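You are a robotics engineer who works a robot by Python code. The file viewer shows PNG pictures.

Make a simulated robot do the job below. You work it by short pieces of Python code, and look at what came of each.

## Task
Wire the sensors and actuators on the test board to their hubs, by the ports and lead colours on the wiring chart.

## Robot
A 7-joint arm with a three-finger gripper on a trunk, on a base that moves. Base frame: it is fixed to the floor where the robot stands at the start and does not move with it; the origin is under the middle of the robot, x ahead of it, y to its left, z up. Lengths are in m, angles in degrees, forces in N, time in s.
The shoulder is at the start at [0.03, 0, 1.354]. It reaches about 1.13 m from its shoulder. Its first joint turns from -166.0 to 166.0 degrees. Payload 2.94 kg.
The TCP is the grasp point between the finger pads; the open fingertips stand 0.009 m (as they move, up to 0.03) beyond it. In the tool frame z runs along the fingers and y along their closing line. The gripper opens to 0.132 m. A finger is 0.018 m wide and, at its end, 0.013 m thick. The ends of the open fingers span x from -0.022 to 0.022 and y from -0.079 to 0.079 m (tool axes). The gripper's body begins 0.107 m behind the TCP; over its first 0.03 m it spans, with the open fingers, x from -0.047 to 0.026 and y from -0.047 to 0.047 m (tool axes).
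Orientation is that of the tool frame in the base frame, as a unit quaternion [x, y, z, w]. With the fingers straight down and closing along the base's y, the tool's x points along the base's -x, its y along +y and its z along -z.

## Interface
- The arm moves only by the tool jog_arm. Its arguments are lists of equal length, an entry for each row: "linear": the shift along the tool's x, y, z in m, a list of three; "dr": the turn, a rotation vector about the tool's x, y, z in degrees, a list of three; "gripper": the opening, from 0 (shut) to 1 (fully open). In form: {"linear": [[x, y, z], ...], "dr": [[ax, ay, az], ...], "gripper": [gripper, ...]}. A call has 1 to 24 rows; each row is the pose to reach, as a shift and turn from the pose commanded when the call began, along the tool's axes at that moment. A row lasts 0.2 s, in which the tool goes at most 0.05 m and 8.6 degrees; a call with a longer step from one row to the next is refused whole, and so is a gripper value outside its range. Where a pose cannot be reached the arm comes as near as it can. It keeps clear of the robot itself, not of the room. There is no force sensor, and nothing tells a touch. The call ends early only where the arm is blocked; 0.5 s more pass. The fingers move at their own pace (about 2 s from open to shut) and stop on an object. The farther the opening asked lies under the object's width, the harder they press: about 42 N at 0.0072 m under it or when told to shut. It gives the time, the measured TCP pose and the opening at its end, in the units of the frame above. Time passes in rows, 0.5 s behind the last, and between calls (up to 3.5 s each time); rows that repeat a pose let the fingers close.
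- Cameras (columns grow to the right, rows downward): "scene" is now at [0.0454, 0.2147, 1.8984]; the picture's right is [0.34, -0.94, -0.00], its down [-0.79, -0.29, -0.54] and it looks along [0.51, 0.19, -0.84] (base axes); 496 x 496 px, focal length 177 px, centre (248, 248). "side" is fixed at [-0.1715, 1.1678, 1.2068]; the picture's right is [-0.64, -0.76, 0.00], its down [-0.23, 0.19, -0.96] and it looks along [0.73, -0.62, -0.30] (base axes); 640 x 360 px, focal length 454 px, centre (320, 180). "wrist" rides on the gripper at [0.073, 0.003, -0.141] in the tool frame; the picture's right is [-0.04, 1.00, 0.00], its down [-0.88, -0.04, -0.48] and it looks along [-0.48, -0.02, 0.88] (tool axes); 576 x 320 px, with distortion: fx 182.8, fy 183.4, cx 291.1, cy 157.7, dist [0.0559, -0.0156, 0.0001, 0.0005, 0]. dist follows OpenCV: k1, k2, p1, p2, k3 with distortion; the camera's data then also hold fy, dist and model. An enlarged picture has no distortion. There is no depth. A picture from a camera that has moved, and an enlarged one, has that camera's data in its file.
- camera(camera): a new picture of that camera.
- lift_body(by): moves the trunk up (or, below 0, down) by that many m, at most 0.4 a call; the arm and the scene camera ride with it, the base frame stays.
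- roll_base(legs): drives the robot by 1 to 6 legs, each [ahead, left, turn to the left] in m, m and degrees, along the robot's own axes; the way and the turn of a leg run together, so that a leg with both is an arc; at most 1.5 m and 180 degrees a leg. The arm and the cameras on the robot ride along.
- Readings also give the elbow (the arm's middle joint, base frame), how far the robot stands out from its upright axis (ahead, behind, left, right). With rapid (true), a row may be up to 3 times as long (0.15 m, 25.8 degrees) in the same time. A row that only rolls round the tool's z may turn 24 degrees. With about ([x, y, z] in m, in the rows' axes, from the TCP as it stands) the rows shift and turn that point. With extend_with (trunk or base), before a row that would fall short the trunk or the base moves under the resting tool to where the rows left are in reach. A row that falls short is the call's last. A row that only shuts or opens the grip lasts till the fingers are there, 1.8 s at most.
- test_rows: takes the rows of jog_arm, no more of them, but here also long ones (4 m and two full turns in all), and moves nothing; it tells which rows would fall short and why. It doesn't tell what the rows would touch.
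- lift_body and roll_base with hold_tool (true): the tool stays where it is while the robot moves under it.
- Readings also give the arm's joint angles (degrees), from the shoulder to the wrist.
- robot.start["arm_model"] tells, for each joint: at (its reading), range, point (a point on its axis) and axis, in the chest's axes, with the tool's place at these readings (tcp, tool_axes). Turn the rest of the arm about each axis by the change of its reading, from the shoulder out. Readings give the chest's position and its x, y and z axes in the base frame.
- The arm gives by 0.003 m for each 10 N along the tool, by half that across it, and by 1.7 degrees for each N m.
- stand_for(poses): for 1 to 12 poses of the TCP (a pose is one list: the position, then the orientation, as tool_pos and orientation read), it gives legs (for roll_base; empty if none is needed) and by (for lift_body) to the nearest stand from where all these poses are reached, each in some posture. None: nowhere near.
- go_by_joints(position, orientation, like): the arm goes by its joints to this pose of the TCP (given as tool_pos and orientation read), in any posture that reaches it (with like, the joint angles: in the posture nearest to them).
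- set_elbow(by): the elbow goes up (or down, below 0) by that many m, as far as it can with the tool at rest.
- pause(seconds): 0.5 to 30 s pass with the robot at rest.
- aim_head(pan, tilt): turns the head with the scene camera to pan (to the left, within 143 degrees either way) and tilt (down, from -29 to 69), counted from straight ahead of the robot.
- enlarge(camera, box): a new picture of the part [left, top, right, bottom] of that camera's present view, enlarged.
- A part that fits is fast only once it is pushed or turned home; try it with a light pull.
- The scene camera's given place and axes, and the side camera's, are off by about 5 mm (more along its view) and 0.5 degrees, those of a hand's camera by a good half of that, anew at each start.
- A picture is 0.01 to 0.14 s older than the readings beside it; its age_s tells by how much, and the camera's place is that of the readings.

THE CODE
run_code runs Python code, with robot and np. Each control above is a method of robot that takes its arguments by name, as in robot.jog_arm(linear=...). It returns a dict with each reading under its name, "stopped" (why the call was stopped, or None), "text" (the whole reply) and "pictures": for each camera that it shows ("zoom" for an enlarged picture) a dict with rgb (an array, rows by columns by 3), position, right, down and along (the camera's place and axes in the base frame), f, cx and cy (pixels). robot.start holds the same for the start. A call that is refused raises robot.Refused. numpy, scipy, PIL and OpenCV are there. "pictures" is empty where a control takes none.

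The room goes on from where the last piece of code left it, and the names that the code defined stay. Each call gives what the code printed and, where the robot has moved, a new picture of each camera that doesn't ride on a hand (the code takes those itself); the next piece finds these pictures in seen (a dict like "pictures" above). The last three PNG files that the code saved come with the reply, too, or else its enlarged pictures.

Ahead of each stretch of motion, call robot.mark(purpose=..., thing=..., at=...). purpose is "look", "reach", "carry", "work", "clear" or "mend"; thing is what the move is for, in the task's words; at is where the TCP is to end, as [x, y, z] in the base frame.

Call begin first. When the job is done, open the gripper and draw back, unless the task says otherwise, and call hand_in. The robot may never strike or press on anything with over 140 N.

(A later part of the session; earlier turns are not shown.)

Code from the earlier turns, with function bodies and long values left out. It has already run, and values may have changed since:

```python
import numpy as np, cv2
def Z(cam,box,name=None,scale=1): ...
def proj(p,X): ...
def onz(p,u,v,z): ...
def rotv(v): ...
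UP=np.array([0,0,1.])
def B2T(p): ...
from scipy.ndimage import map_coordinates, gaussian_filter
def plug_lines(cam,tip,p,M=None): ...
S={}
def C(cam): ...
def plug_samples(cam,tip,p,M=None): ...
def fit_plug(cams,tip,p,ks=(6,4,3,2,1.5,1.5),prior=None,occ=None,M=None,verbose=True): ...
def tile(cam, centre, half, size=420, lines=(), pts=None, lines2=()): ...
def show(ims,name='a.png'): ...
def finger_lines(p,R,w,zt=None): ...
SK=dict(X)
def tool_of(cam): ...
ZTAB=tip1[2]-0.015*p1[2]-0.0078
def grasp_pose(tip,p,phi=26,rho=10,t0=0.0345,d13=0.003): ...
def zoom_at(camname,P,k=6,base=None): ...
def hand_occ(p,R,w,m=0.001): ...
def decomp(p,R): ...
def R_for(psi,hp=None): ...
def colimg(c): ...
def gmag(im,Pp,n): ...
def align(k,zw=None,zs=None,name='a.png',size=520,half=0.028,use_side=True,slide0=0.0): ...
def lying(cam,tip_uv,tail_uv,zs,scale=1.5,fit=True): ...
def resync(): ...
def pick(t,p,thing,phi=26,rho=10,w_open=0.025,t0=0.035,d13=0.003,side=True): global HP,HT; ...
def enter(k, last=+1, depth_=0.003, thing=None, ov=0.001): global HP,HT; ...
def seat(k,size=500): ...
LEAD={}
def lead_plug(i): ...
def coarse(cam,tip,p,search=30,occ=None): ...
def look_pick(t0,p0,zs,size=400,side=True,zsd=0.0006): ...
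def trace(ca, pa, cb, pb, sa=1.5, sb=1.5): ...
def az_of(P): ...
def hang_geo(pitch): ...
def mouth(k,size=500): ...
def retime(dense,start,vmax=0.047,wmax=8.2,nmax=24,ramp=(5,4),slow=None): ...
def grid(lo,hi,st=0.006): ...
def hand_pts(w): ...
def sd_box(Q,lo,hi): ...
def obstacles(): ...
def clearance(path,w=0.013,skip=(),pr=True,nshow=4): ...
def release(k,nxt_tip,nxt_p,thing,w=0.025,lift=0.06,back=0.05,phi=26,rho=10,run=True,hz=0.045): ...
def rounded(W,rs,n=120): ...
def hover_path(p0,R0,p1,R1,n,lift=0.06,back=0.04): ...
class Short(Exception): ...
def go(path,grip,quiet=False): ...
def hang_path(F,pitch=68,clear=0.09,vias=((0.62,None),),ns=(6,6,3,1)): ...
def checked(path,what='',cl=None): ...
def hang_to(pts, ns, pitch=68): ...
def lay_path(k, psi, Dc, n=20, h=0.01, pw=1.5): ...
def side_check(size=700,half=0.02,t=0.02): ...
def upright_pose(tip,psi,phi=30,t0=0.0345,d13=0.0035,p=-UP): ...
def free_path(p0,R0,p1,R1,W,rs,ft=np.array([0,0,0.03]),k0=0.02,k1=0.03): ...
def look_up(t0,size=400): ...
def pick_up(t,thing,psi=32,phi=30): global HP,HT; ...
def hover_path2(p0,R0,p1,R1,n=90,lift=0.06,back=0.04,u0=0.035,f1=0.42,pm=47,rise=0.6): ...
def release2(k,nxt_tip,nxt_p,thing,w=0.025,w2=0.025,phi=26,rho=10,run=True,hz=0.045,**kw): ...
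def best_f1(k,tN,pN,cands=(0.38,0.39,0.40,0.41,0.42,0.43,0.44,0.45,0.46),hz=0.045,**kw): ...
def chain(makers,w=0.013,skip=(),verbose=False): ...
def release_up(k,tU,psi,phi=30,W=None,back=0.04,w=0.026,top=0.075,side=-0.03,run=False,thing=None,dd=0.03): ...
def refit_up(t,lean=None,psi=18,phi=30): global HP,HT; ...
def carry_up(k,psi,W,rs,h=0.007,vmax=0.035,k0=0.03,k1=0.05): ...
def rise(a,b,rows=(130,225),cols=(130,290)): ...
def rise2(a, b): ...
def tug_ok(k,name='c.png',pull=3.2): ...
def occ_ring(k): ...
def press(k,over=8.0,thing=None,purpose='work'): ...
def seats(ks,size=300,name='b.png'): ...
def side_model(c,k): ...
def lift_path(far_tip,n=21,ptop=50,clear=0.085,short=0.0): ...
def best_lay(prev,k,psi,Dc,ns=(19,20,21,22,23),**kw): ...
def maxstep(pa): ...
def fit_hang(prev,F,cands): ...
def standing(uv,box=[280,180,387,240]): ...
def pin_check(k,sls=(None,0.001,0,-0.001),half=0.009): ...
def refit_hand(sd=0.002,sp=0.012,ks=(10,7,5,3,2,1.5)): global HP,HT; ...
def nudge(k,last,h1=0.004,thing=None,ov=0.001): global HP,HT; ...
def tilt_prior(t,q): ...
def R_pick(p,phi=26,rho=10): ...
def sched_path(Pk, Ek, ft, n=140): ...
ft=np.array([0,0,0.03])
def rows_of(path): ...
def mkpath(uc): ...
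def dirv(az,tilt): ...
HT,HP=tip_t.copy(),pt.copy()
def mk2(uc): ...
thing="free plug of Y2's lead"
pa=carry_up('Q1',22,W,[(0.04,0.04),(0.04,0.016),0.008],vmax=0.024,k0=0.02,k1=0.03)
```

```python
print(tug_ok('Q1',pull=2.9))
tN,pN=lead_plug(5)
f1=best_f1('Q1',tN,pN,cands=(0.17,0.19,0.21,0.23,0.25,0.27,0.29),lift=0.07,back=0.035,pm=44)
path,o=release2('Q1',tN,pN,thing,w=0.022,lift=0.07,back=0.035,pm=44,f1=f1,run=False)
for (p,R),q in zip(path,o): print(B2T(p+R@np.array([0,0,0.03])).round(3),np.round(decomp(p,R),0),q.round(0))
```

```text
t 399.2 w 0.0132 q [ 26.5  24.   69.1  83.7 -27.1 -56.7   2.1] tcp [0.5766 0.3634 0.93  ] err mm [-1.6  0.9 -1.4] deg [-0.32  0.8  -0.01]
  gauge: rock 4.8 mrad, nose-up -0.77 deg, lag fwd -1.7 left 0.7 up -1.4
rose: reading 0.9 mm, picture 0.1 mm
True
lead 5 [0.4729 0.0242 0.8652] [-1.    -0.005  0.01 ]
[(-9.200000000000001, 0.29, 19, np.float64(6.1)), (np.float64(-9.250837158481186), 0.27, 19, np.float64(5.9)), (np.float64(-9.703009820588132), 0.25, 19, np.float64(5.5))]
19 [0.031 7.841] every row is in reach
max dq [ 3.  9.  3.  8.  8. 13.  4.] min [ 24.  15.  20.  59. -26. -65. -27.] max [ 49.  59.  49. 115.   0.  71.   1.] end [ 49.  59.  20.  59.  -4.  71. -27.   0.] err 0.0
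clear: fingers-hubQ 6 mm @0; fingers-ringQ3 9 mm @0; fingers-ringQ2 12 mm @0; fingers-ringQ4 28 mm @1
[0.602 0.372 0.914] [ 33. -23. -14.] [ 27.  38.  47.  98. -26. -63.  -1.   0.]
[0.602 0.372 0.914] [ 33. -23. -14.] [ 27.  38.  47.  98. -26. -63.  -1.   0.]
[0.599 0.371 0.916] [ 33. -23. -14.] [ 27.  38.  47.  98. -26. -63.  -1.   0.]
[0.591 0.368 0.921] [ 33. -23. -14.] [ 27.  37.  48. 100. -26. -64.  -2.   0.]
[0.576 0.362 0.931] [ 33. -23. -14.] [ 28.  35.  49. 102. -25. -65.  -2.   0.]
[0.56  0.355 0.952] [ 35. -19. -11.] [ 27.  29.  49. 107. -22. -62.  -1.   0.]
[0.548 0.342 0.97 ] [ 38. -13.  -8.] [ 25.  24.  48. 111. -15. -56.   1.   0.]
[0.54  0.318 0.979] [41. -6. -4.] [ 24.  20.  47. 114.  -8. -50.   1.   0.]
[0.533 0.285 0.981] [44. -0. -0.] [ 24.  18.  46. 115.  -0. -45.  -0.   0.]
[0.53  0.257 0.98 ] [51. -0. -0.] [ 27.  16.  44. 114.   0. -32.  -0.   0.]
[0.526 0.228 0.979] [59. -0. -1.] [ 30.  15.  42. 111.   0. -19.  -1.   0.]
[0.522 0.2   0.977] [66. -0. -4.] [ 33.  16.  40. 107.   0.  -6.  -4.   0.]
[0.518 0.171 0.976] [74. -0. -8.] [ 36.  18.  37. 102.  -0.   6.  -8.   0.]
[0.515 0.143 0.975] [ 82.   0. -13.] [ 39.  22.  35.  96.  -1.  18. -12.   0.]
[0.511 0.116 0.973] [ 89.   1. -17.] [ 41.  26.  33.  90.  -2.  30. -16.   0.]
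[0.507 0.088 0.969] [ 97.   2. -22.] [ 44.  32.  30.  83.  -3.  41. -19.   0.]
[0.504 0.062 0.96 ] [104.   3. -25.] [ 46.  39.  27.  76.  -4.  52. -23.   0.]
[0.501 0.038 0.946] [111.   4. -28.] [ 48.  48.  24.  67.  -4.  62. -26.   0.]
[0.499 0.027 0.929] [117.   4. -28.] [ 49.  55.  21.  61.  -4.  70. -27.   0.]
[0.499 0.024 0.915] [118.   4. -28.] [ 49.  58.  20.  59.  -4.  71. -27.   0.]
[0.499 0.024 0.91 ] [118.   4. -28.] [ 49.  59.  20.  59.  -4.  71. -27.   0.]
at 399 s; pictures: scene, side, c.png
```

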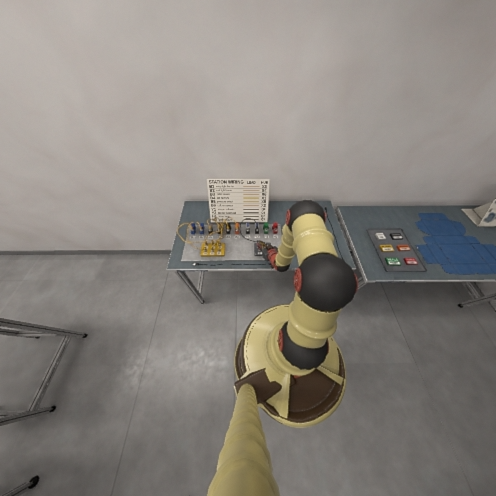

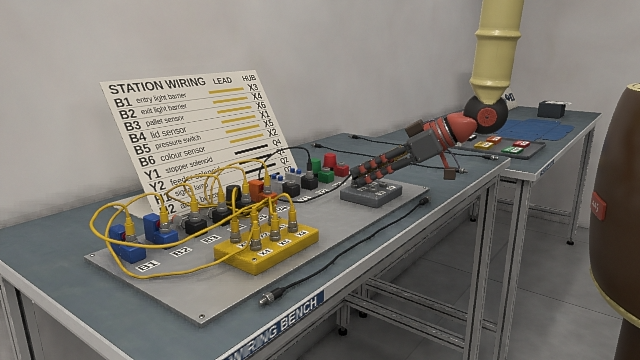

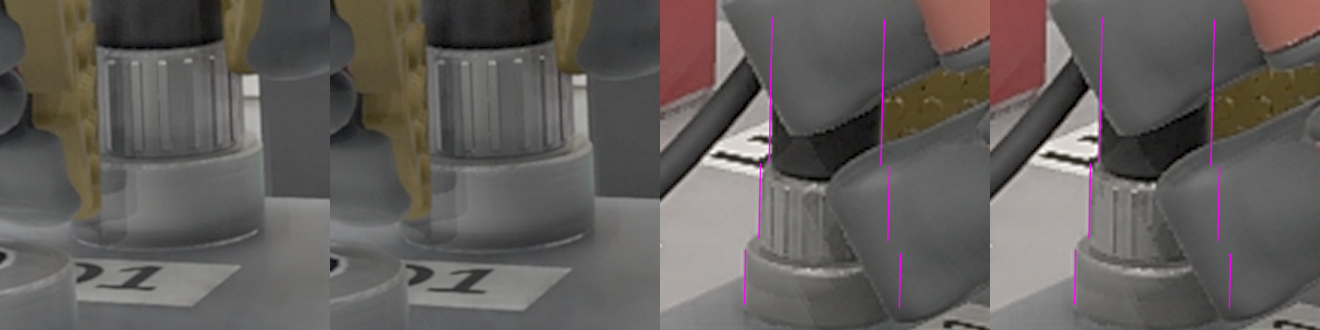

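```python
b=seat('Q1',330);print('creep',rise2(S['seat0'][0],b[0]))
thing='black lead for H1'
release2('Q1',tN,pN,thing,w=0.022,lift=0.07,back=0.035,pm=44,f1=f1)
tN,pN=look_pick(tN,pN,ZTAB,size=360)
seats(['Q1','Y2'])
s=Z('scene',[220,210,300,275],'c.png',1.6)
```

```text
creep 0.09696969696969697
19 [0.031 7.841] every row is in reach
max dq [ 3.  9.  3.  8.  8. 13.  4.] min [ 24.  15.  20.  59. -26. -65. -27.] max [ 49.  59.  49. 115.   0.  71.   1.] end [ 49.  59.  20.  59.  -4.  71. -27.   0.] err 0.0
clear: fingers-hubQ 6 mm @0; fingers-ringQ3 9 mm @0; fingers-ringQ2 12 mm @0; fingers-ringQ4 28 mm @1
t 404.6 w 0.0248 q [ 49.   56.3  22.8  58.9  -3.8  70.  -27.4] tcp [0.5101 0.0206 0.9341] err mm [-2.3  0.9 -2.3] deg [0.28 0.24 0.07]
station Q4 Q2 Q3 H1 [ 0.3  0.4 -0.5] [-0.11 -0.03  0.02] max 0.21
  fit sd mm [0.05 0.07 0.12] deg [0.3  0.18] n/med [(89, 0.27), (114, 0.33)]
plug [0.4729 0.024  0.8652] az 179.9 up 0.9 surface 0.8571 moved [ 0.  -0.2 -0. ] hand-cmd [-1.2  2.2 -3.4]
at 405 s; pictures: scene, side, a.png, b.png, c.png
```

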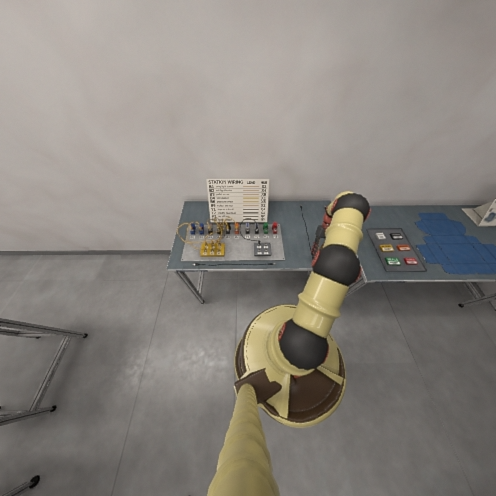

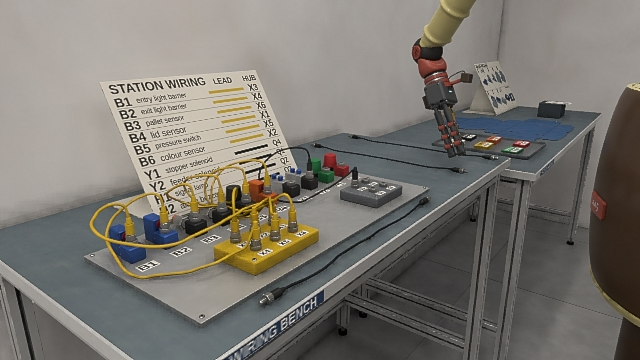

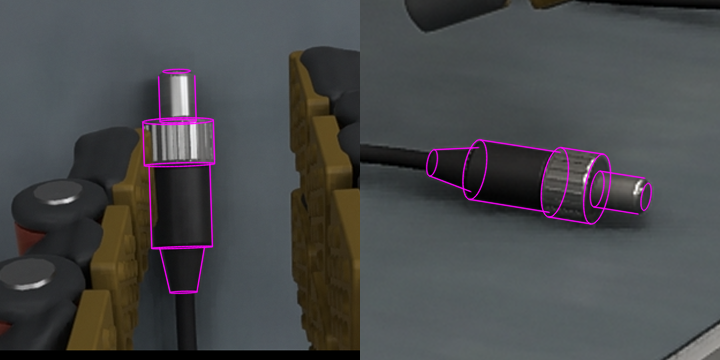

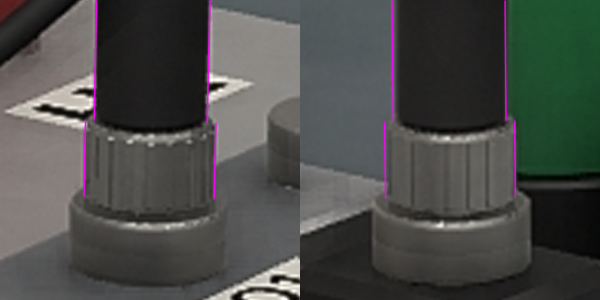

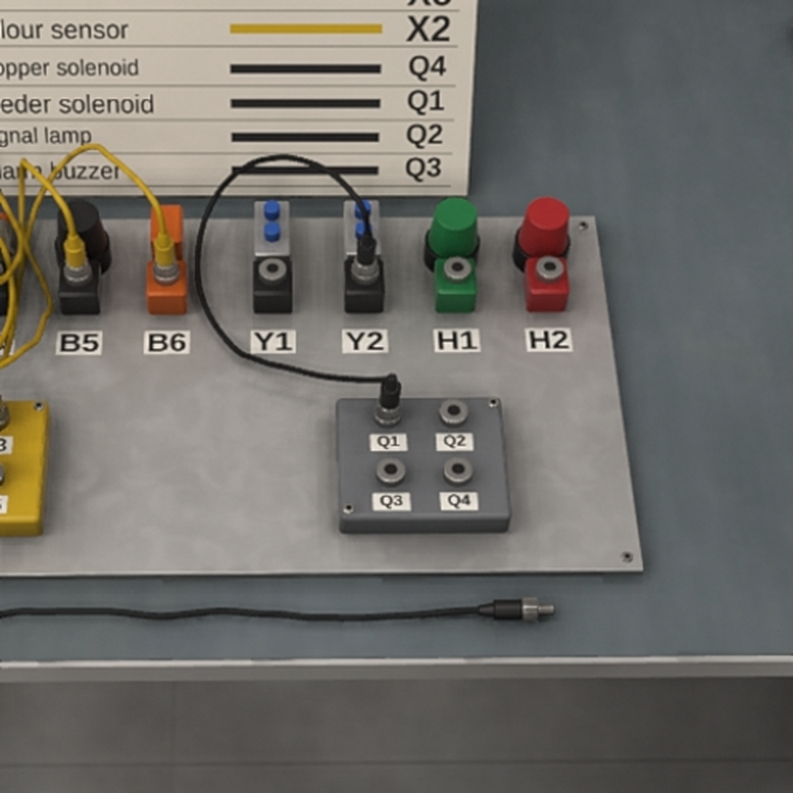

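```python
pick(tN,pN,thing,d13=0.0035)
show([refit_hand(ks=(4,3,2,1.5))],'b.png')
for psi in (-10,-5,0,5,10):
    Rh=R_for(psi);p1=SK['H1']-0.011*UP-Rh@HT;print(psi,end=' ');clearance([(p1,Rh)],0.022,skip=('ringH1','blkH1'),nshow=4)
mk=[lambda:lift_path(LEAD[5][1],22,ptop=48,clear=0.06),lambda:hang_to([(0.565,0.15,0.925),(0.555,0.155,ZTAB),(0.555,0.155,ZTAB-0.012)],(12,3,1))]
P=chain(mk)
lay=best_lay(P,'H1',0,[(0.64,0.17),(0.75,0.21)],h=0.010)
_=chain([lambda:P[0],lambda:P[1],lambda:lay])
for p,R in lay: print(B2T(p+R@HT).round(3),end=' ')
```

```text
t 407.2 w 0.0126 q [ 49.   61.5  22.2  55.3  -4.2  69.3 -26.5] tcp [0.5124 0.0178 0.8959] err mm [-0.6 -1.6  5.3] deg [-0.19  0.38 -0.12]
station  [0. 0. 0.] [0. 0. 0.] max 0.0
moved [ 0.2 -0.   0.3] in hand [21.9 -0.2 44.1] [0.898 0.    0.441] plan [24.   0.  41.2] [0.899 0.    0.438]
in hand [21.6 -0.2 45.5] [0.904 0.003 0.427]
-10 clear: fingers-plugQ1 2 mm @0; body-plugQ1 6 mm @0; fingers-devH1 11 mm @0; camera-ringQ3 13 mm @0
-5 clear: fingers-plugQ1 2 mm @0; body-plugQ1 9 mm @0; fingers-devH1 13 mm @0; camera-ringQ4 17 mm @0
0 clear: fingers-plugQ1 3 mm @0; body-plugQ1 12 mm @0; fingers-devH1 14 mm @0; camera-ringQ4 17 mm @0
5 clear: fingers-plugQ1 12 mm @0; fingers-devH1 14 mm @0; camera-hubQ 17 mm @0; camera-ringQ4 19 mm @0
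10 clear: fingers-devH1 13 mm @0; camera-hubQ 18 mm @0; fingers-plugQ1 22 mm @0; fingers-devH2 26 mm @0
-- 22 [0.041 8.55 ]
max dq [1. 6. 3. 6. 1. 7. 3.] min [ 38.  24.   7.  47.  -4.  20. -26.] max [49. 63. 22. 77. -0. 71.  0.] end [38. 46.  7. 47. -0. 38.  0.  0.] err 0.0
   min|J6| 19.7
clear: fingers-table 9 mm @0; body-table 109 mm @0; fingers-board 163 mm @0; body-board 200 mm @0
-- 21 [0.036 1.669]
max dq [0. 5. 2. 5. 0. 2. 0.] min [ 36. -12.   8.  48.  -0.  33.   0.] max [ 38.  44.  25. 110.  -0.  41.   0.] end [ 36. -11.  25. 110.  -0.  33.   0.   0.] err 0.0
   min|J6| 33.3
clear: fingers-chart 1000 mm @0; body-chart 1000 mm @0; camera-chart 1000 mm @0; wrist-chart 1000 mm @0
[(np.float64(5.6), 20), (np.float64(3.1), 23), (np.float64(2.9), 21), (np.float64(2.5), 19), (np.float64(0.3), 22)]
-- 22 [0.041 8.55 ]
max dq [1. 6. 3. 6. 1. 7. 3.] min [ 38.  24.   7.  47.  -4.  20. -26.] max [49. 63. 22. 77. -0. 71.  0.] end [38. 46.  7. 47. -0. 38.  0.  0.] err 0.0
   min|J6| 19.7
clear: fingers-table 9 mm @0; body-table 109 mm @0; fingers-board 163 mm @0; body-board 200 mm @0
-- 21 [0.036 1.669]
max dq [0. 5. 2. 5. 0. 2. 0.] min [ 36. -12.   8.  48.  -0.  33.   0.] max [ 38.  44.  25. 110.  -0.  41.   0.] end [ 36. -11.  25. 110.  -0.  33.   0.   0.] err 0.0
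   min|J6| 33.3
clear: fingers-chart 1000 mm @0; body-chart 1000 mm @0; camera-chart 1000 mm @0; wrist-chart 1000 mm @0
-- 20 [0.037 6.443]
max dq [ 1.  6.  2.  3.  3. 13.  3.] min [ 20. -11.  26.  89.  -2. -59.  -1.] max [ 36.  43.  42. 115.   2.  33.   2.] end [ 20.  43.  42.  89.   2. -59.  -1.   0.] err 0.2
   min|J6| 5.6
clear: fingers-plugQ1 17 mm @19; fingers-ringH1 18 mm @19; fingers-devH1 24 mm @19; fingers-blkH1 25 mm @19
[0.484 0.175 1.251] [0.493 0.176 1.244] [0.508 0.178 1.233] [0.528 0.18  1.218] [0.553 0.185 1.2  ] [0.58  0.191 1.18 ] [0.608 0.2   1.157] [0.635 0.211 1.133] [0.659 0.225 1.108] [0.679 0.24  1.082] [0.694 0.257 1.056] [0.704 0.273 1.031] [0.711 0.289 1.007] [0.715 0.302 0.985] [0.717 0.312 0.964] [0.719 0.319 0.946] [0.719 0.321 0.931] [0.719 0.321 0.92 ] [0.719 0.321 0.913] [0.719 0.321 0.91 ]
at 407 s; pictures: scene, side, a.png, b.png
```

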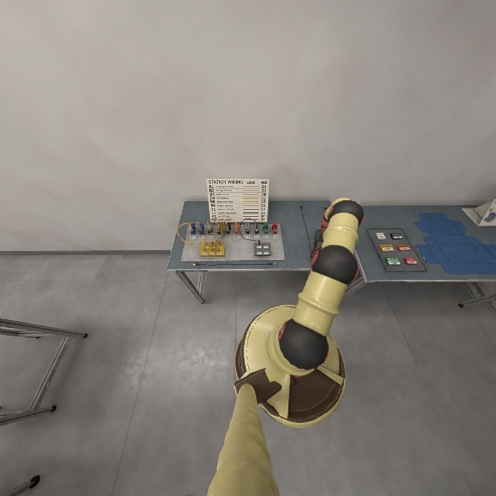

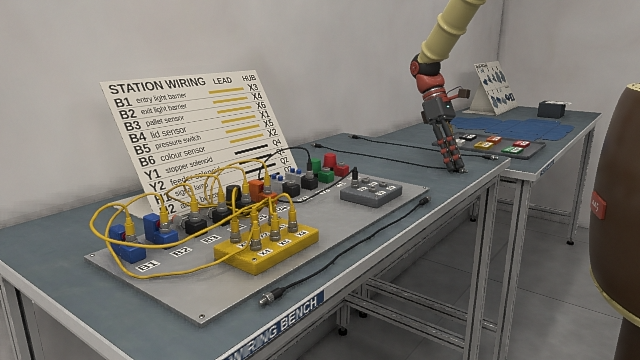

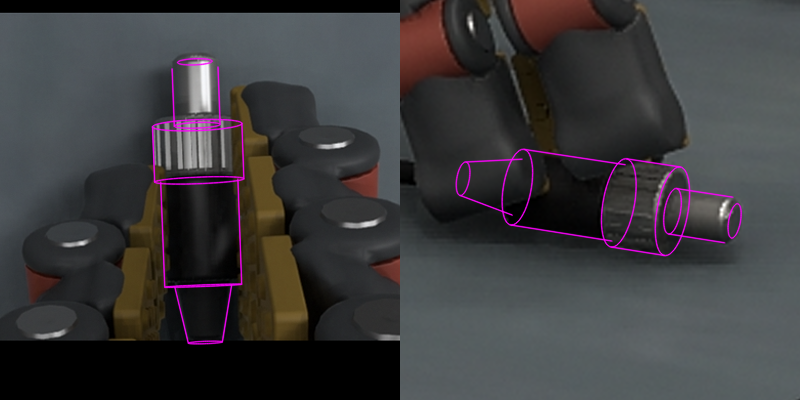

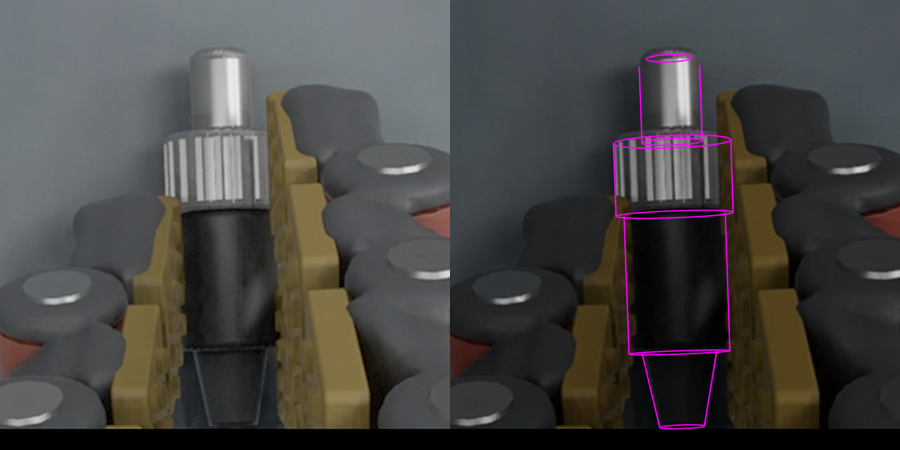

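```python
HT=np.array([0.0233,-0.0002,0.0427]);HP=np.array([0.9,0.0,0.435]);HP/=np.linalg.norm(HP)
P=chain(mk)
lay=best_lay(P,'H1',4,[(0.64,0.17),(0.75,0.21)],h=0.010)
checked(P[0],'lift')
robot.mark(purpose='carry',thing=thing,at=lay[-1][0].tolist())
go(P[0],0);go(P[1],0);go(lay,0)
align('H1',size=500,half=0.026,slide0=-0.003)
a=Z('side',[290,120,470,221],'b.png',1.6)
```

```text
-- 22 [0.041 8.551]
max dq [1. 6. 3. 6. 1. 7. 3.] min [ 38.  25.   7.  46.  -4.  20. -26.] max [49. 63. 22. 77. -0. 71.  0.] end [38. 46.  7. 46. -0. 39.  0.  0.] err 0.0
   min|J6| 20.0
clear: fingers-table 9 mm @0; body-table 109 mm @0; fingers-board 163 mm @0; body-board 200 mm @0
-- 21 [0.036 1.669]
max dq [0. 5. 2. 5. 0. 2. 0.] min [ 36. -11.   7.  47.  -0.  33.   0.] max [ 38.  45.  26. 110.  -0.  41.   0.] end [ 36. -11.  26. 110.  -0.  33.   0.   0.] err 0.0
   min|J6| 33.1
clear: fingers-chart 1000 mm @0; body-chart 1000 mm @0; camera-chart 1000 mm @0; wrist-chart 1000 mm @0
[(np.float64(5.9), 20), (np.float64(3.4), 23), (np.float64(2.8), 19), (np.float64(2.5), 21), (np.float64(0.6), 22)]
lift 22 [0.041 8.551] every row is in reach
t 412.1 w 0.0126 q [38.  42.8 11.5 45.   0.4 38.5 -0.3] tcp [0.9055 0.0444 1.3579] err mm [-1.4 -0.3  1.8] deg [ 0.21  0.23 -0.09]
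t 417.0 w 0.0126 q [ 3.690e+01 -1.350e+01  2.960e+01  1.072e+02 -2.000e-01  3.470e+01
  1.000e-01] tcp [0.4863 0.1747 1.3071] err mm [-0.   1.5  5.1] deg [-0.11  0.22 -0.1 ]
t 421.4 w 0.0126 q [ 22.8  33.5  58.1  77.7  -5.1 -53.7   0.7] tcp [0.692  0.3176 0.9538] err mm [ 1.3 -1.9  3.8] deg [-0.42  0.36 -0.11]
in hand [23.6 -0.2 42.4] [ 0.904 -0.006  0.428] shift [ 0.3  0.  -0.3] sock ok 0.85
side: slide -3.9 mm dz 0.0 score 4.65 (median 1.98), n 48
tip - socket (a,l,z) mm [-1.42  0.5  11.56] lean deg [-0.8 -0.8] hand - cmd [-0.8  0.9  1.9]
at 422 s; pictures: scene, side, a.png, b.png
```

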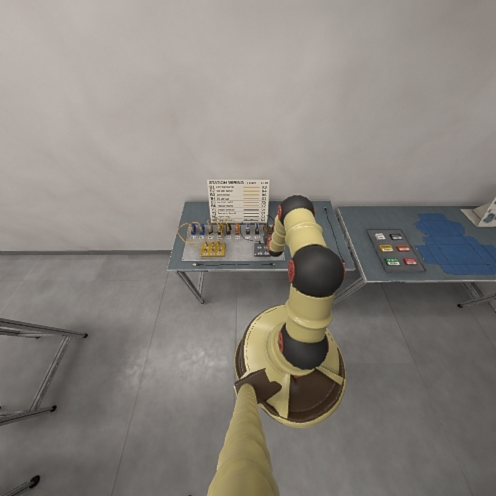

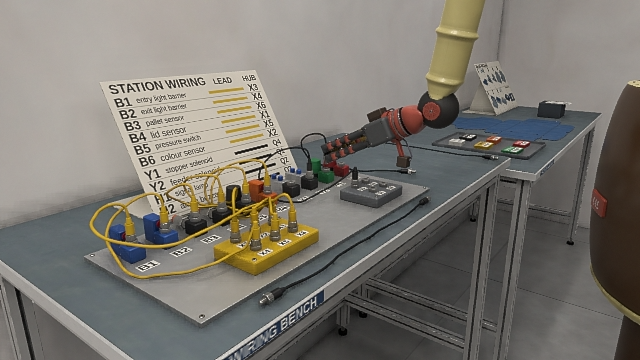

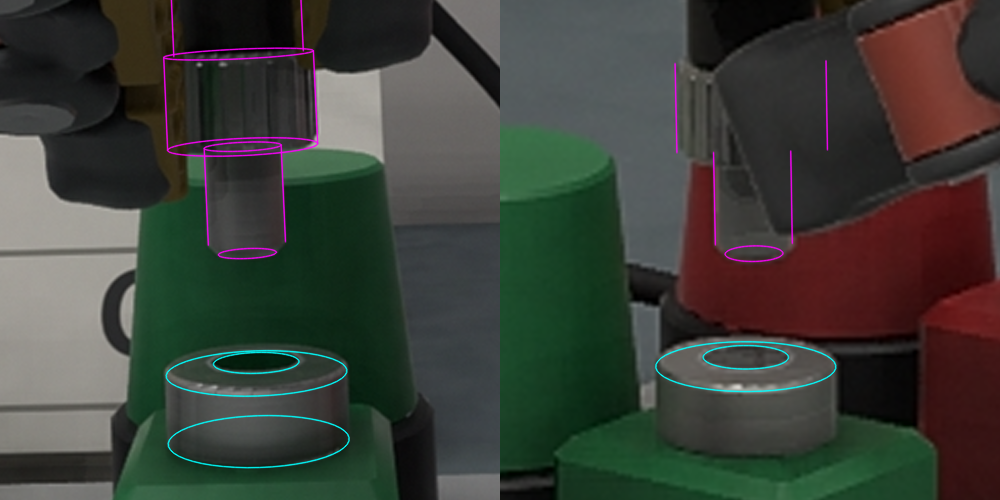

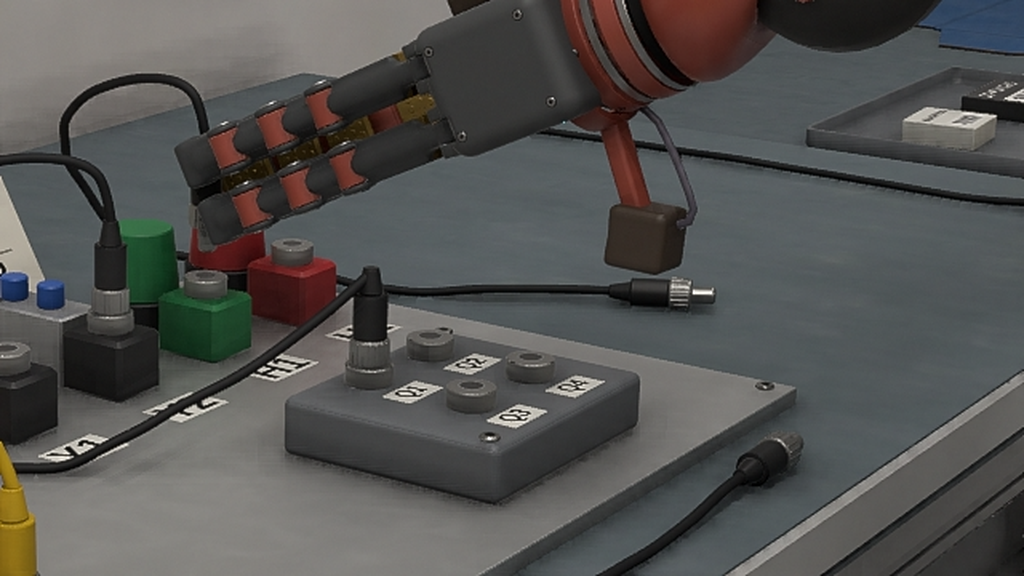

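```python
enter('H1',last=+1,thing="black lead's plug into H1")
show(mouth('H1'),'a.png')
```

```text
aim fwd 1.3 left -0.5 (asked -0.2)
t 424.1 w 0.0126 q [ 23.   36.2  58.6  75.6  -5.4 -56.    1.4] tcp [0.6908 0.3181 0.9389] err mm [-0.6 -0.6  3.9] deg [-0.38 -0.22 -0.18]
  gauge: rock 4.7 mrad, nose-up 0.23 deg, lag fwd -0.6 left -0.7 up 3.9
at 425 s; pictures: scene, side, a.png
```

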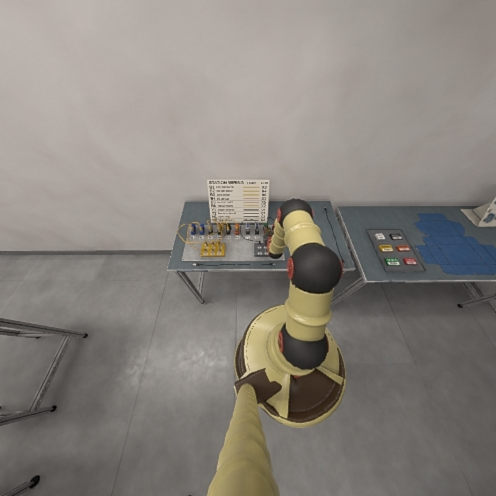

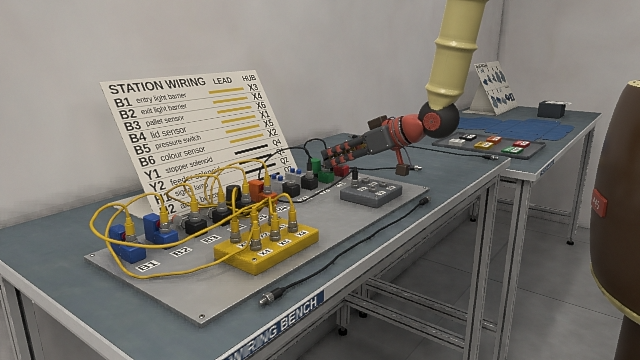

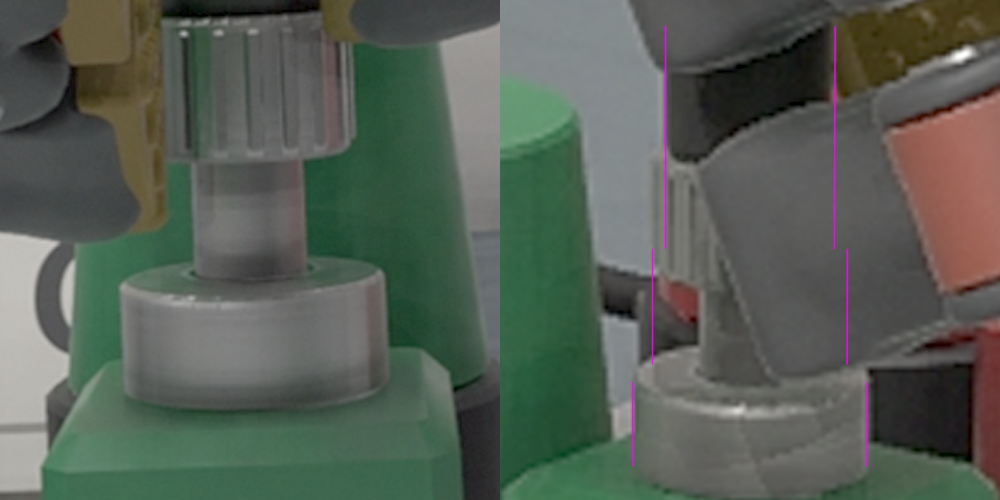

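```python
press('H1',over=8.5,thing="black lead's plug into H1")
show(seat('H1'),'a.png')
```

```text
t 426.5 w 0.0126 q [ 22.9  37.8  58.6  74.3  -5.1 -56.4   1.3] tcp [0.6909 0.3166 0.9304] err mm [ 2.1 -2.1 11.3] deg [-0.36 -1.46 -0.31]
  gauge: rock 3.0 mrad, nose-up 1.46 deg, lag fwd 2.1 left -2.1 up 11.3
at 427 s; pictures: scene, side, a.png
```

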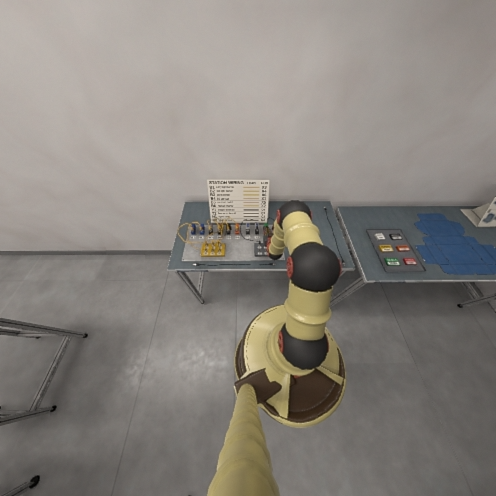

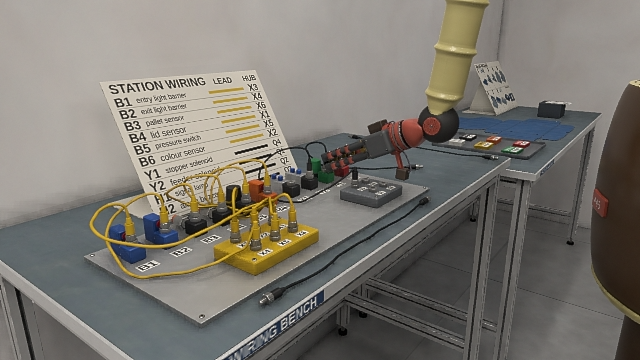

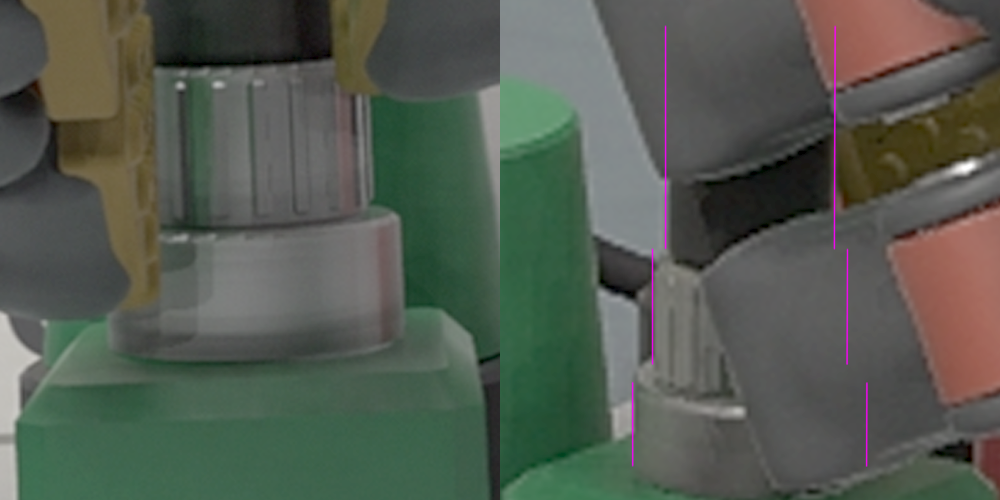

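```python
print(tug_ok('H1',pull=3.0))
sf=Z('side',[360,140,467,200],'b.png',1.5)
```

```text
t 427.6 w 0.0126 q [ 23.1  37.1  58.8  75.   -5.6 -56.5   1.6] tcp [0.6896 0.3177 0.9303] err mm [-2.1 -1.   0.5] deg [-0.25  0.21 -0.12]
  gauge: rock 6.4 mrad, nose-up -0.21 deg, lag fwd -2.1 left -1.1 up 0.5
rose: reading -0.1 mm, picture 0.0 mm
True
at 428 s; pictures: scene, side, c.png, b.png
```

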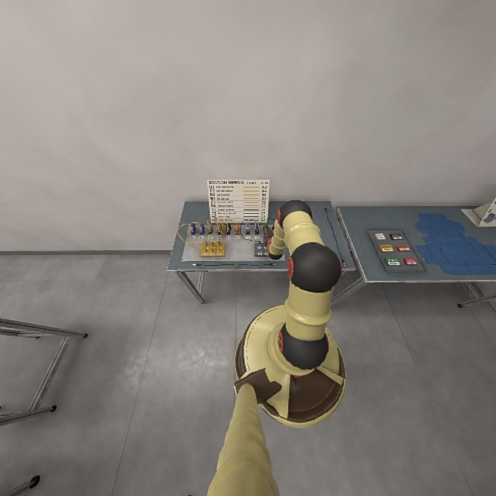

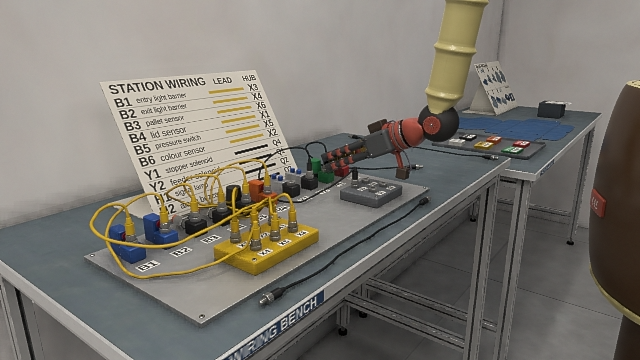

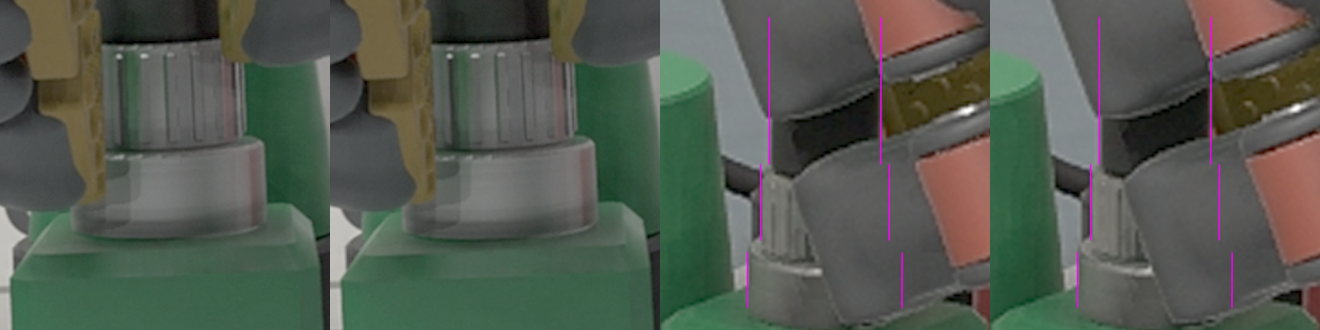

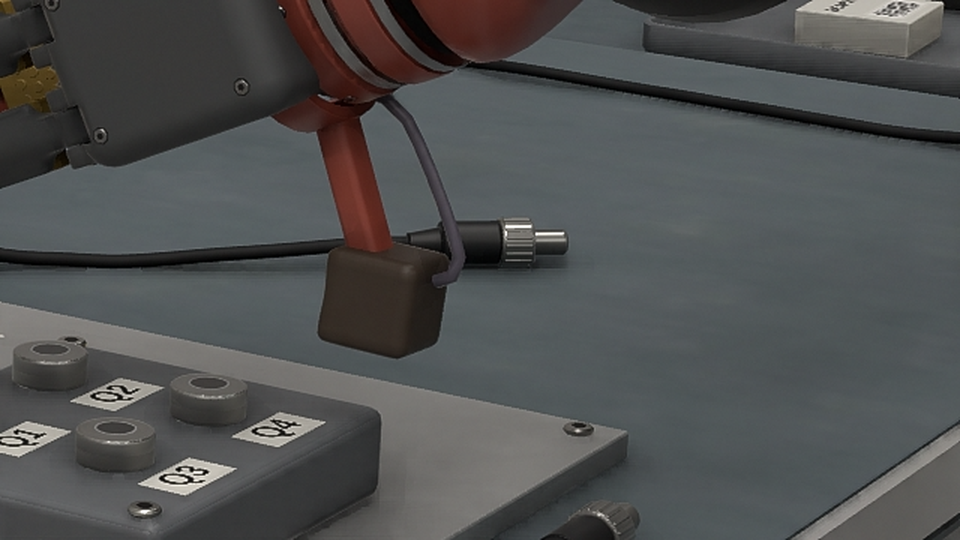

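```python
b=seat('H1',330);print('creep',rise2(S['seat0'][0],b[0]))
tF,pF=lying(sf,(568,241),(407,239),ZTAB)
thing="free plug of H1's lead"
gp,gR,_,_=grasp_pose(tF,pF);print(np.round(decomp(gp,gR),0))
f1=best_f1('H1',tF,pF,cands=(0.15,0.17,0.19,0.21,0.23,0.25,0.27,0.29),lift=0.075,back=0.03,pm=38,u0=0.025)
path,o=release2('H1',tF,pF,thing,w=0.024,lift=0.075,back=0.03,pm=38,u0=0.025,f1=f1,run=False)
for (p,R),q in zip(path,o): print(B2T(p+R@np.array([0,0,0.03])).round(3),np.round(decomp(p,R),0),q.round(0))
```

```text
creep 0.0
lying tip [0.5878 0.0513 0.8652] az -143.4 len 0.0482
[115.  15. -50.]
[(np.float64(-10.538956794998025), 0.19, 19, np.float64(4.7)), (np.float64(-10.827670532401273), 0.17, 19, np.float64(4.4)), (np.float64(-10.974539949028369), 0.15, 19, np.float64(4.2))]
19 [0.031 8.162] every row is in reach
max dq [ 2.  8.  4.  7.  3. 13.  7.] min [ 22.  25.  12.  46. -15. -61. -47.] max [ 37.  70.  43. 100.   0.  77.   1.] end [ 37.  70.  12.  46. -15.  76. -47.   0.] err 0.1
clear: fingers-plugQ1 11 mm @1; fingers-devH1 14 mm @0; camera-hubQ 17 mm @0; camera-ringQ4 17 mm @0
[0.719 0.321 0.914] [25. -5. -1.] [ 23.  47.  41.  86.  -6. -60.   1.   0.]
[0.719 0.321 0.914] [25. -5. -1.] [ 23.  47.  41.  86.  -6. -60.   1.   0.]
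[0.715 0.32  0.916] [25. -5. -1.] [ 23.  47.  42.  87.  -6. -61.   1.   0.]
[0.706 0.32  0.922] [25. -5. -1.] [ 23.  45.  42.  88.  -6. -61.   1.   0.]
[0.691 0.319 0.934] [26. -4. -1.] [ 23.  42.  43.  91.  -5. -61.   1.   0.]
[0.678 0.318 0.952] [31. -3. -1.] [ 22.  36.  43.  95.  -3. -53.   1.   0.]
[0.664 0.307 0.976] [38. -0. -0.] [ 22.  30.  42.  99.  -0. -43.  -0.   0.]
[0.653 0.282 0.985] [45. -0.  0.] [ 24.  26.  40. 100.   0. -30.  -0.   0.]
[0.646 0.255 0.987] [53. -0. -0.] [ 27.  25.  38.  98.   0. -17.  -1.   0.]
[0.641 0.228 0.986] [61. -0. -4.] [29. 25. 36. 95.  0. -5. -4.  0.]
[0.636 0.203 0.985] [ 68.  -0. -10.] [ 31.  27.  34.  91.  -0.   7. -10.   0.]
[0.631 0.18  0.984] [ 75.   0. -17.] [ 33.  30.  32.  86.  -0.  17. -16.   0.]
[0.627 0.16  0.982] [ 81.   1. -23.] [ 35.  33.  30.  82.  -2.  26. -21.   0.]
[0.624 0.142 0.98 ] [ 86.   3. -30.] [ 35.  36.  28.  78.  -6.  35. -25.   0.]
[0.62  0.124 0.976] [ 91.   6. -35.] [ 36.  40.  26.  73.  -8.  43. -29.   0.]
[0.617 0.107 0.97 ] [ 96.   8. -41.] [ 36.  45.  23.  68. -11.  50. -34.   0.]
[0.613 0.09  0.961] [102.  11. -45.] [ 36.  51.  21.  62. -13.  59. -38.   0.]
[0.61  0.075 0.947] [108.  14. -49.] [ 36.  58.  17.  56. -15.  67. -43.   0.]
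[0.609 0.068 0.93 ] [113.  15. -50.] [ 37.  66.  14.  49. -15.  75. -46.   0.]
[0.609 0.067 0.915] [115.  15. -50.] [ 37.  69.  12.  47. -15.  77. -47.   0.]
[0.609 0.067 0.91 ] [115.  15. -50.] [ 37.  70.  12.  46. -15.  76. -47.   0.]
at 428 s; pictures: scene, side, 1010_zoom.png, 1011_zoom.png
```

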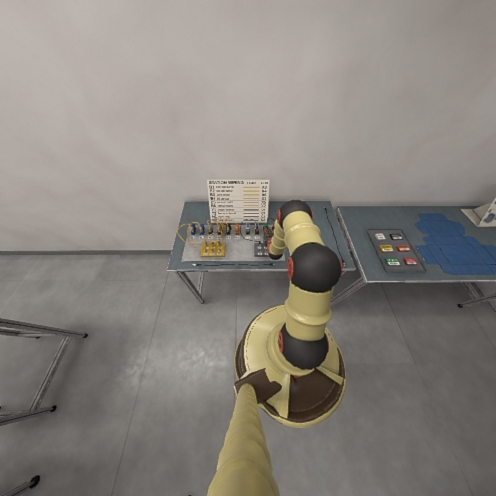

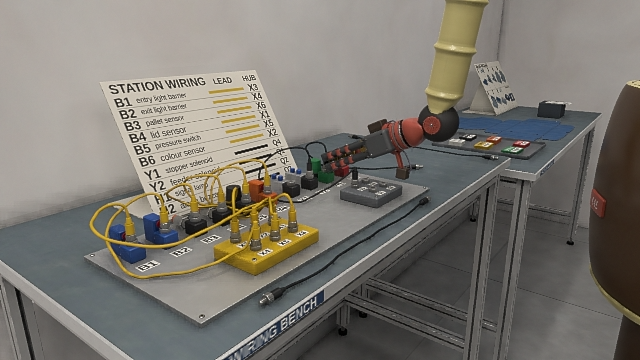

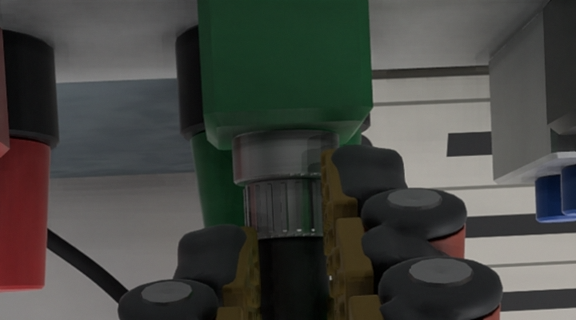

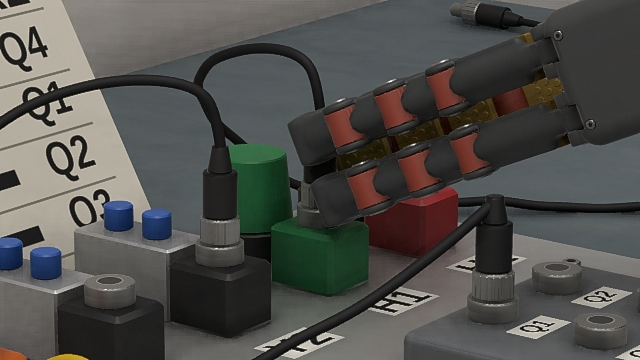

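```python
release2('H1',tF,pF,thing,w=0.024,lift=0.075,back=0.03,pm=38,u0=0.025,f1=f1)
tF,pF=look_pick(tF,pF,ZTAB,size=360)
seats(['H1','Y2','Q1'])
s=Z('scene',[235,205,315,270],'c.png',1.6)
```

```text
19 [0.031 8.162] every row is in reach
max dq [ 2.  8.  4.  7.  3. 13.  7.] min [ 22.  25.  12.  46. -15. -61. -47.] max [ 37.  70.  43. 100.   0.  77.   1.] end [ 37.  70.  12.  46. -15.  76. -47.   0.] err 0.1
clear: fingers-plugQ1 11 mm @1; fingers-devH1 14 mm @0; camera-hubQ 17 mm @0; camera-ringQ4 17 mm @0
t 432.8 w 0.024 q [ 36.9  67.   15.9  46.1 -15.2  75.8 -46.5] tcp [0.6201 0.069  0.9394] err mm [-2.2 -2.   3. ] deg [-0.11  0.26 -0.01]
station  [0. 0. 0.] [0. 0. 0.] max 0.0
  fit sd mm [0.08 0.08 0.11] deg [0.29 0.32] n/med [(77, 0.61), (115, 0.32)]
plug [0.5879 0.0506 0.8652] az -143.0 up 0.6 surface 0.8573 moved [ 0.2 -0.7 -0. ] hand-cmd [-2.6 -0.8  1.3]
at 433 s; pictures: scene, side, a.png, b.png, c.png
```

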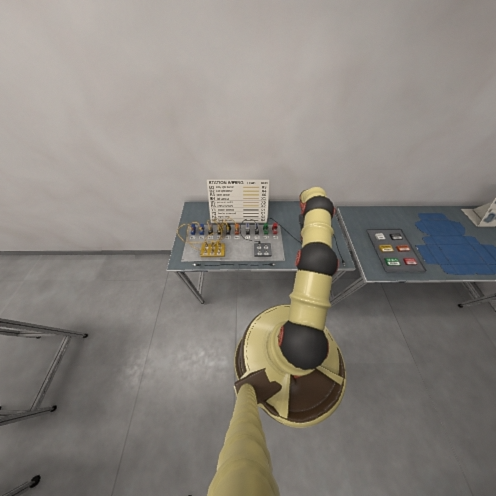

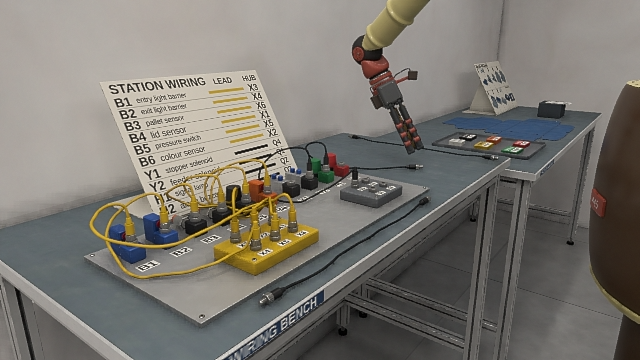

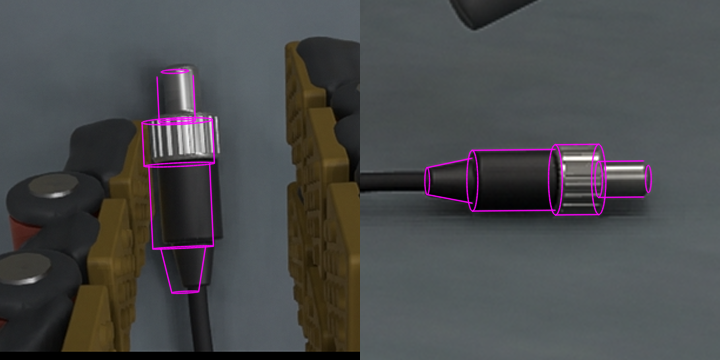

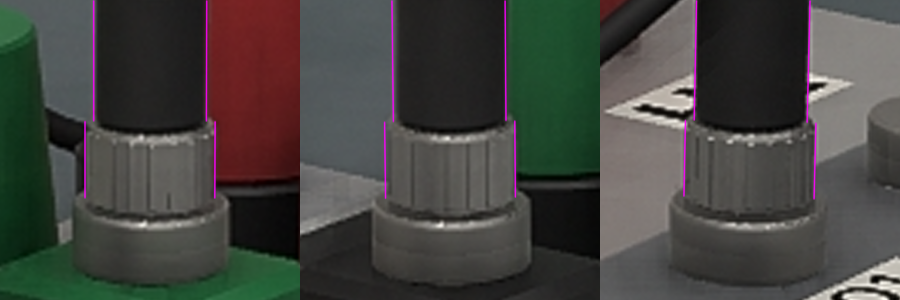

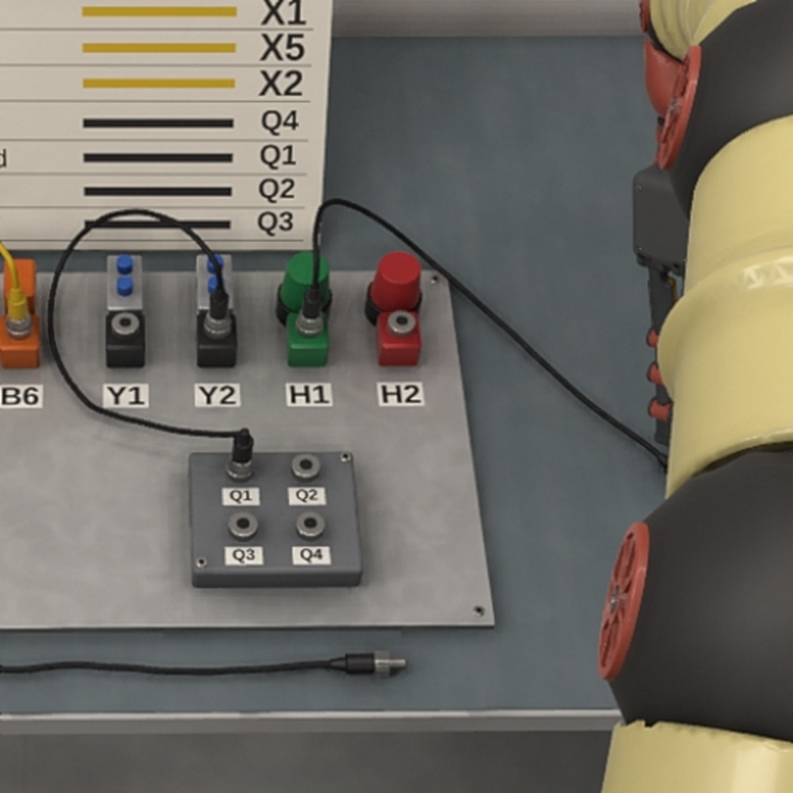

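```python
def anchor(t0,p0,zs,daz=(-4,-2,0,2,4),size=400):
    # plug from the side camera (position) and the wrist camera (heading); the hand is then shifted to agree
    cs=C(zoom_at('side',t0-0.02*p0,6));cw=C(zoom_at('wrist',t0-0.02*p0,5));p,R=tool_of(cw);occ=hand_occ(p,R,S['w']);mid=t0-0.025*p0;best=[]
    im=gaussian_filter(colimg(cw),(0.6,0.6,0))
    for d in daz:
        pp=rotv(np.radians(d)*UP)@p0;t=mid+0.025*pp;o=coarse(cw,t,pp,24,occ);t=onz(cw,*(proj(cw,mid)+o),mid[2])+0.025*pp
        t,pp,_=fit_plug([cw],t,pp,ks=(3,2,1.5),occ=occ,prior=lambda t,q:np.r_[(t[2]-0.015*q[2]-zs-0.0078)/0.0005,(q[2]-p0[2])/0.01],verbose=False)
        P,T,G=plug_samples(cw,t,pp);v=~occ(cw['position'],P);P,T=P[v],T[v];uv=proj(cw,P);tt=proj(cw,P+1e-4*T/np.linalg.norm(T,axis=1)[:,None])-uv;tt/=np.linalg.norm(tt,axis=1)[:,None]
        best.append((np.sqrt(np.minimum(gmag(im,uv,np.c_[tt[:,1],-tt[:,0]]),20)).mean(),t,pp))
    best.sort(key=lambda b:-b[0]);_,tw,pw=best[0];print([round(b[0],2) for b in best])
    ts,ps,_=fit_plug([cs],mid+0.025*pw,pw,ks=(3,2,1.5),occ=occ,prior=lambda t,q:np.r_[(t[2]-0.015*q[2]-zs-0.0078)/0.0002,(q-pw)/0.004],verbose=False)
    sh=(ts-0.025*ps)-(tw-0.025*pw);S['fp'],S['fR']=p+sh,R;cw=dict(cw);cw['position']=cw['position']+sh;q=B2T(pw)
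    print('plug',B2T(ts).round(4),'az %.1f'%np.degrees(np.arctan2(q[1],q[0])),'shift',(B2T(sh)*1e3).round(1),'hand-cmd',(B2T(S['fp']-S['cp'])*1e3).round(1))
    c3=C(zoom_at('side',S['fp']+R@ft,6));tp=ts-0.025*ps+0.025*pw
    show([tile(cw,tp-0.024*pw,0.04,size,lines=plug_lines(cw,tp,pw)),tile(cs,tp-0.024*pw,0.04,size,lines=plug_lines(cs,tp,pw)),tile(c3,S['fp']+R@ft,0.04,size,lines2=finger_lines(S['fp'],R,S['w']))],'a.png')
    return tp,pw
tF,pF=anchor(tF,pF,ZTAB)
```

```text
[np.float32(3.48), np.float32(3.41), np.float32(3.22), np.float32(3.19), np.float32(2.95)]
plug [0.5892 0.05   0.8652] az -139.0 shift [ 1.8  0.2 -0.3] hand-cmd [-0.8 -0.7  1.1]
at 433 s; pictures: a.png
```

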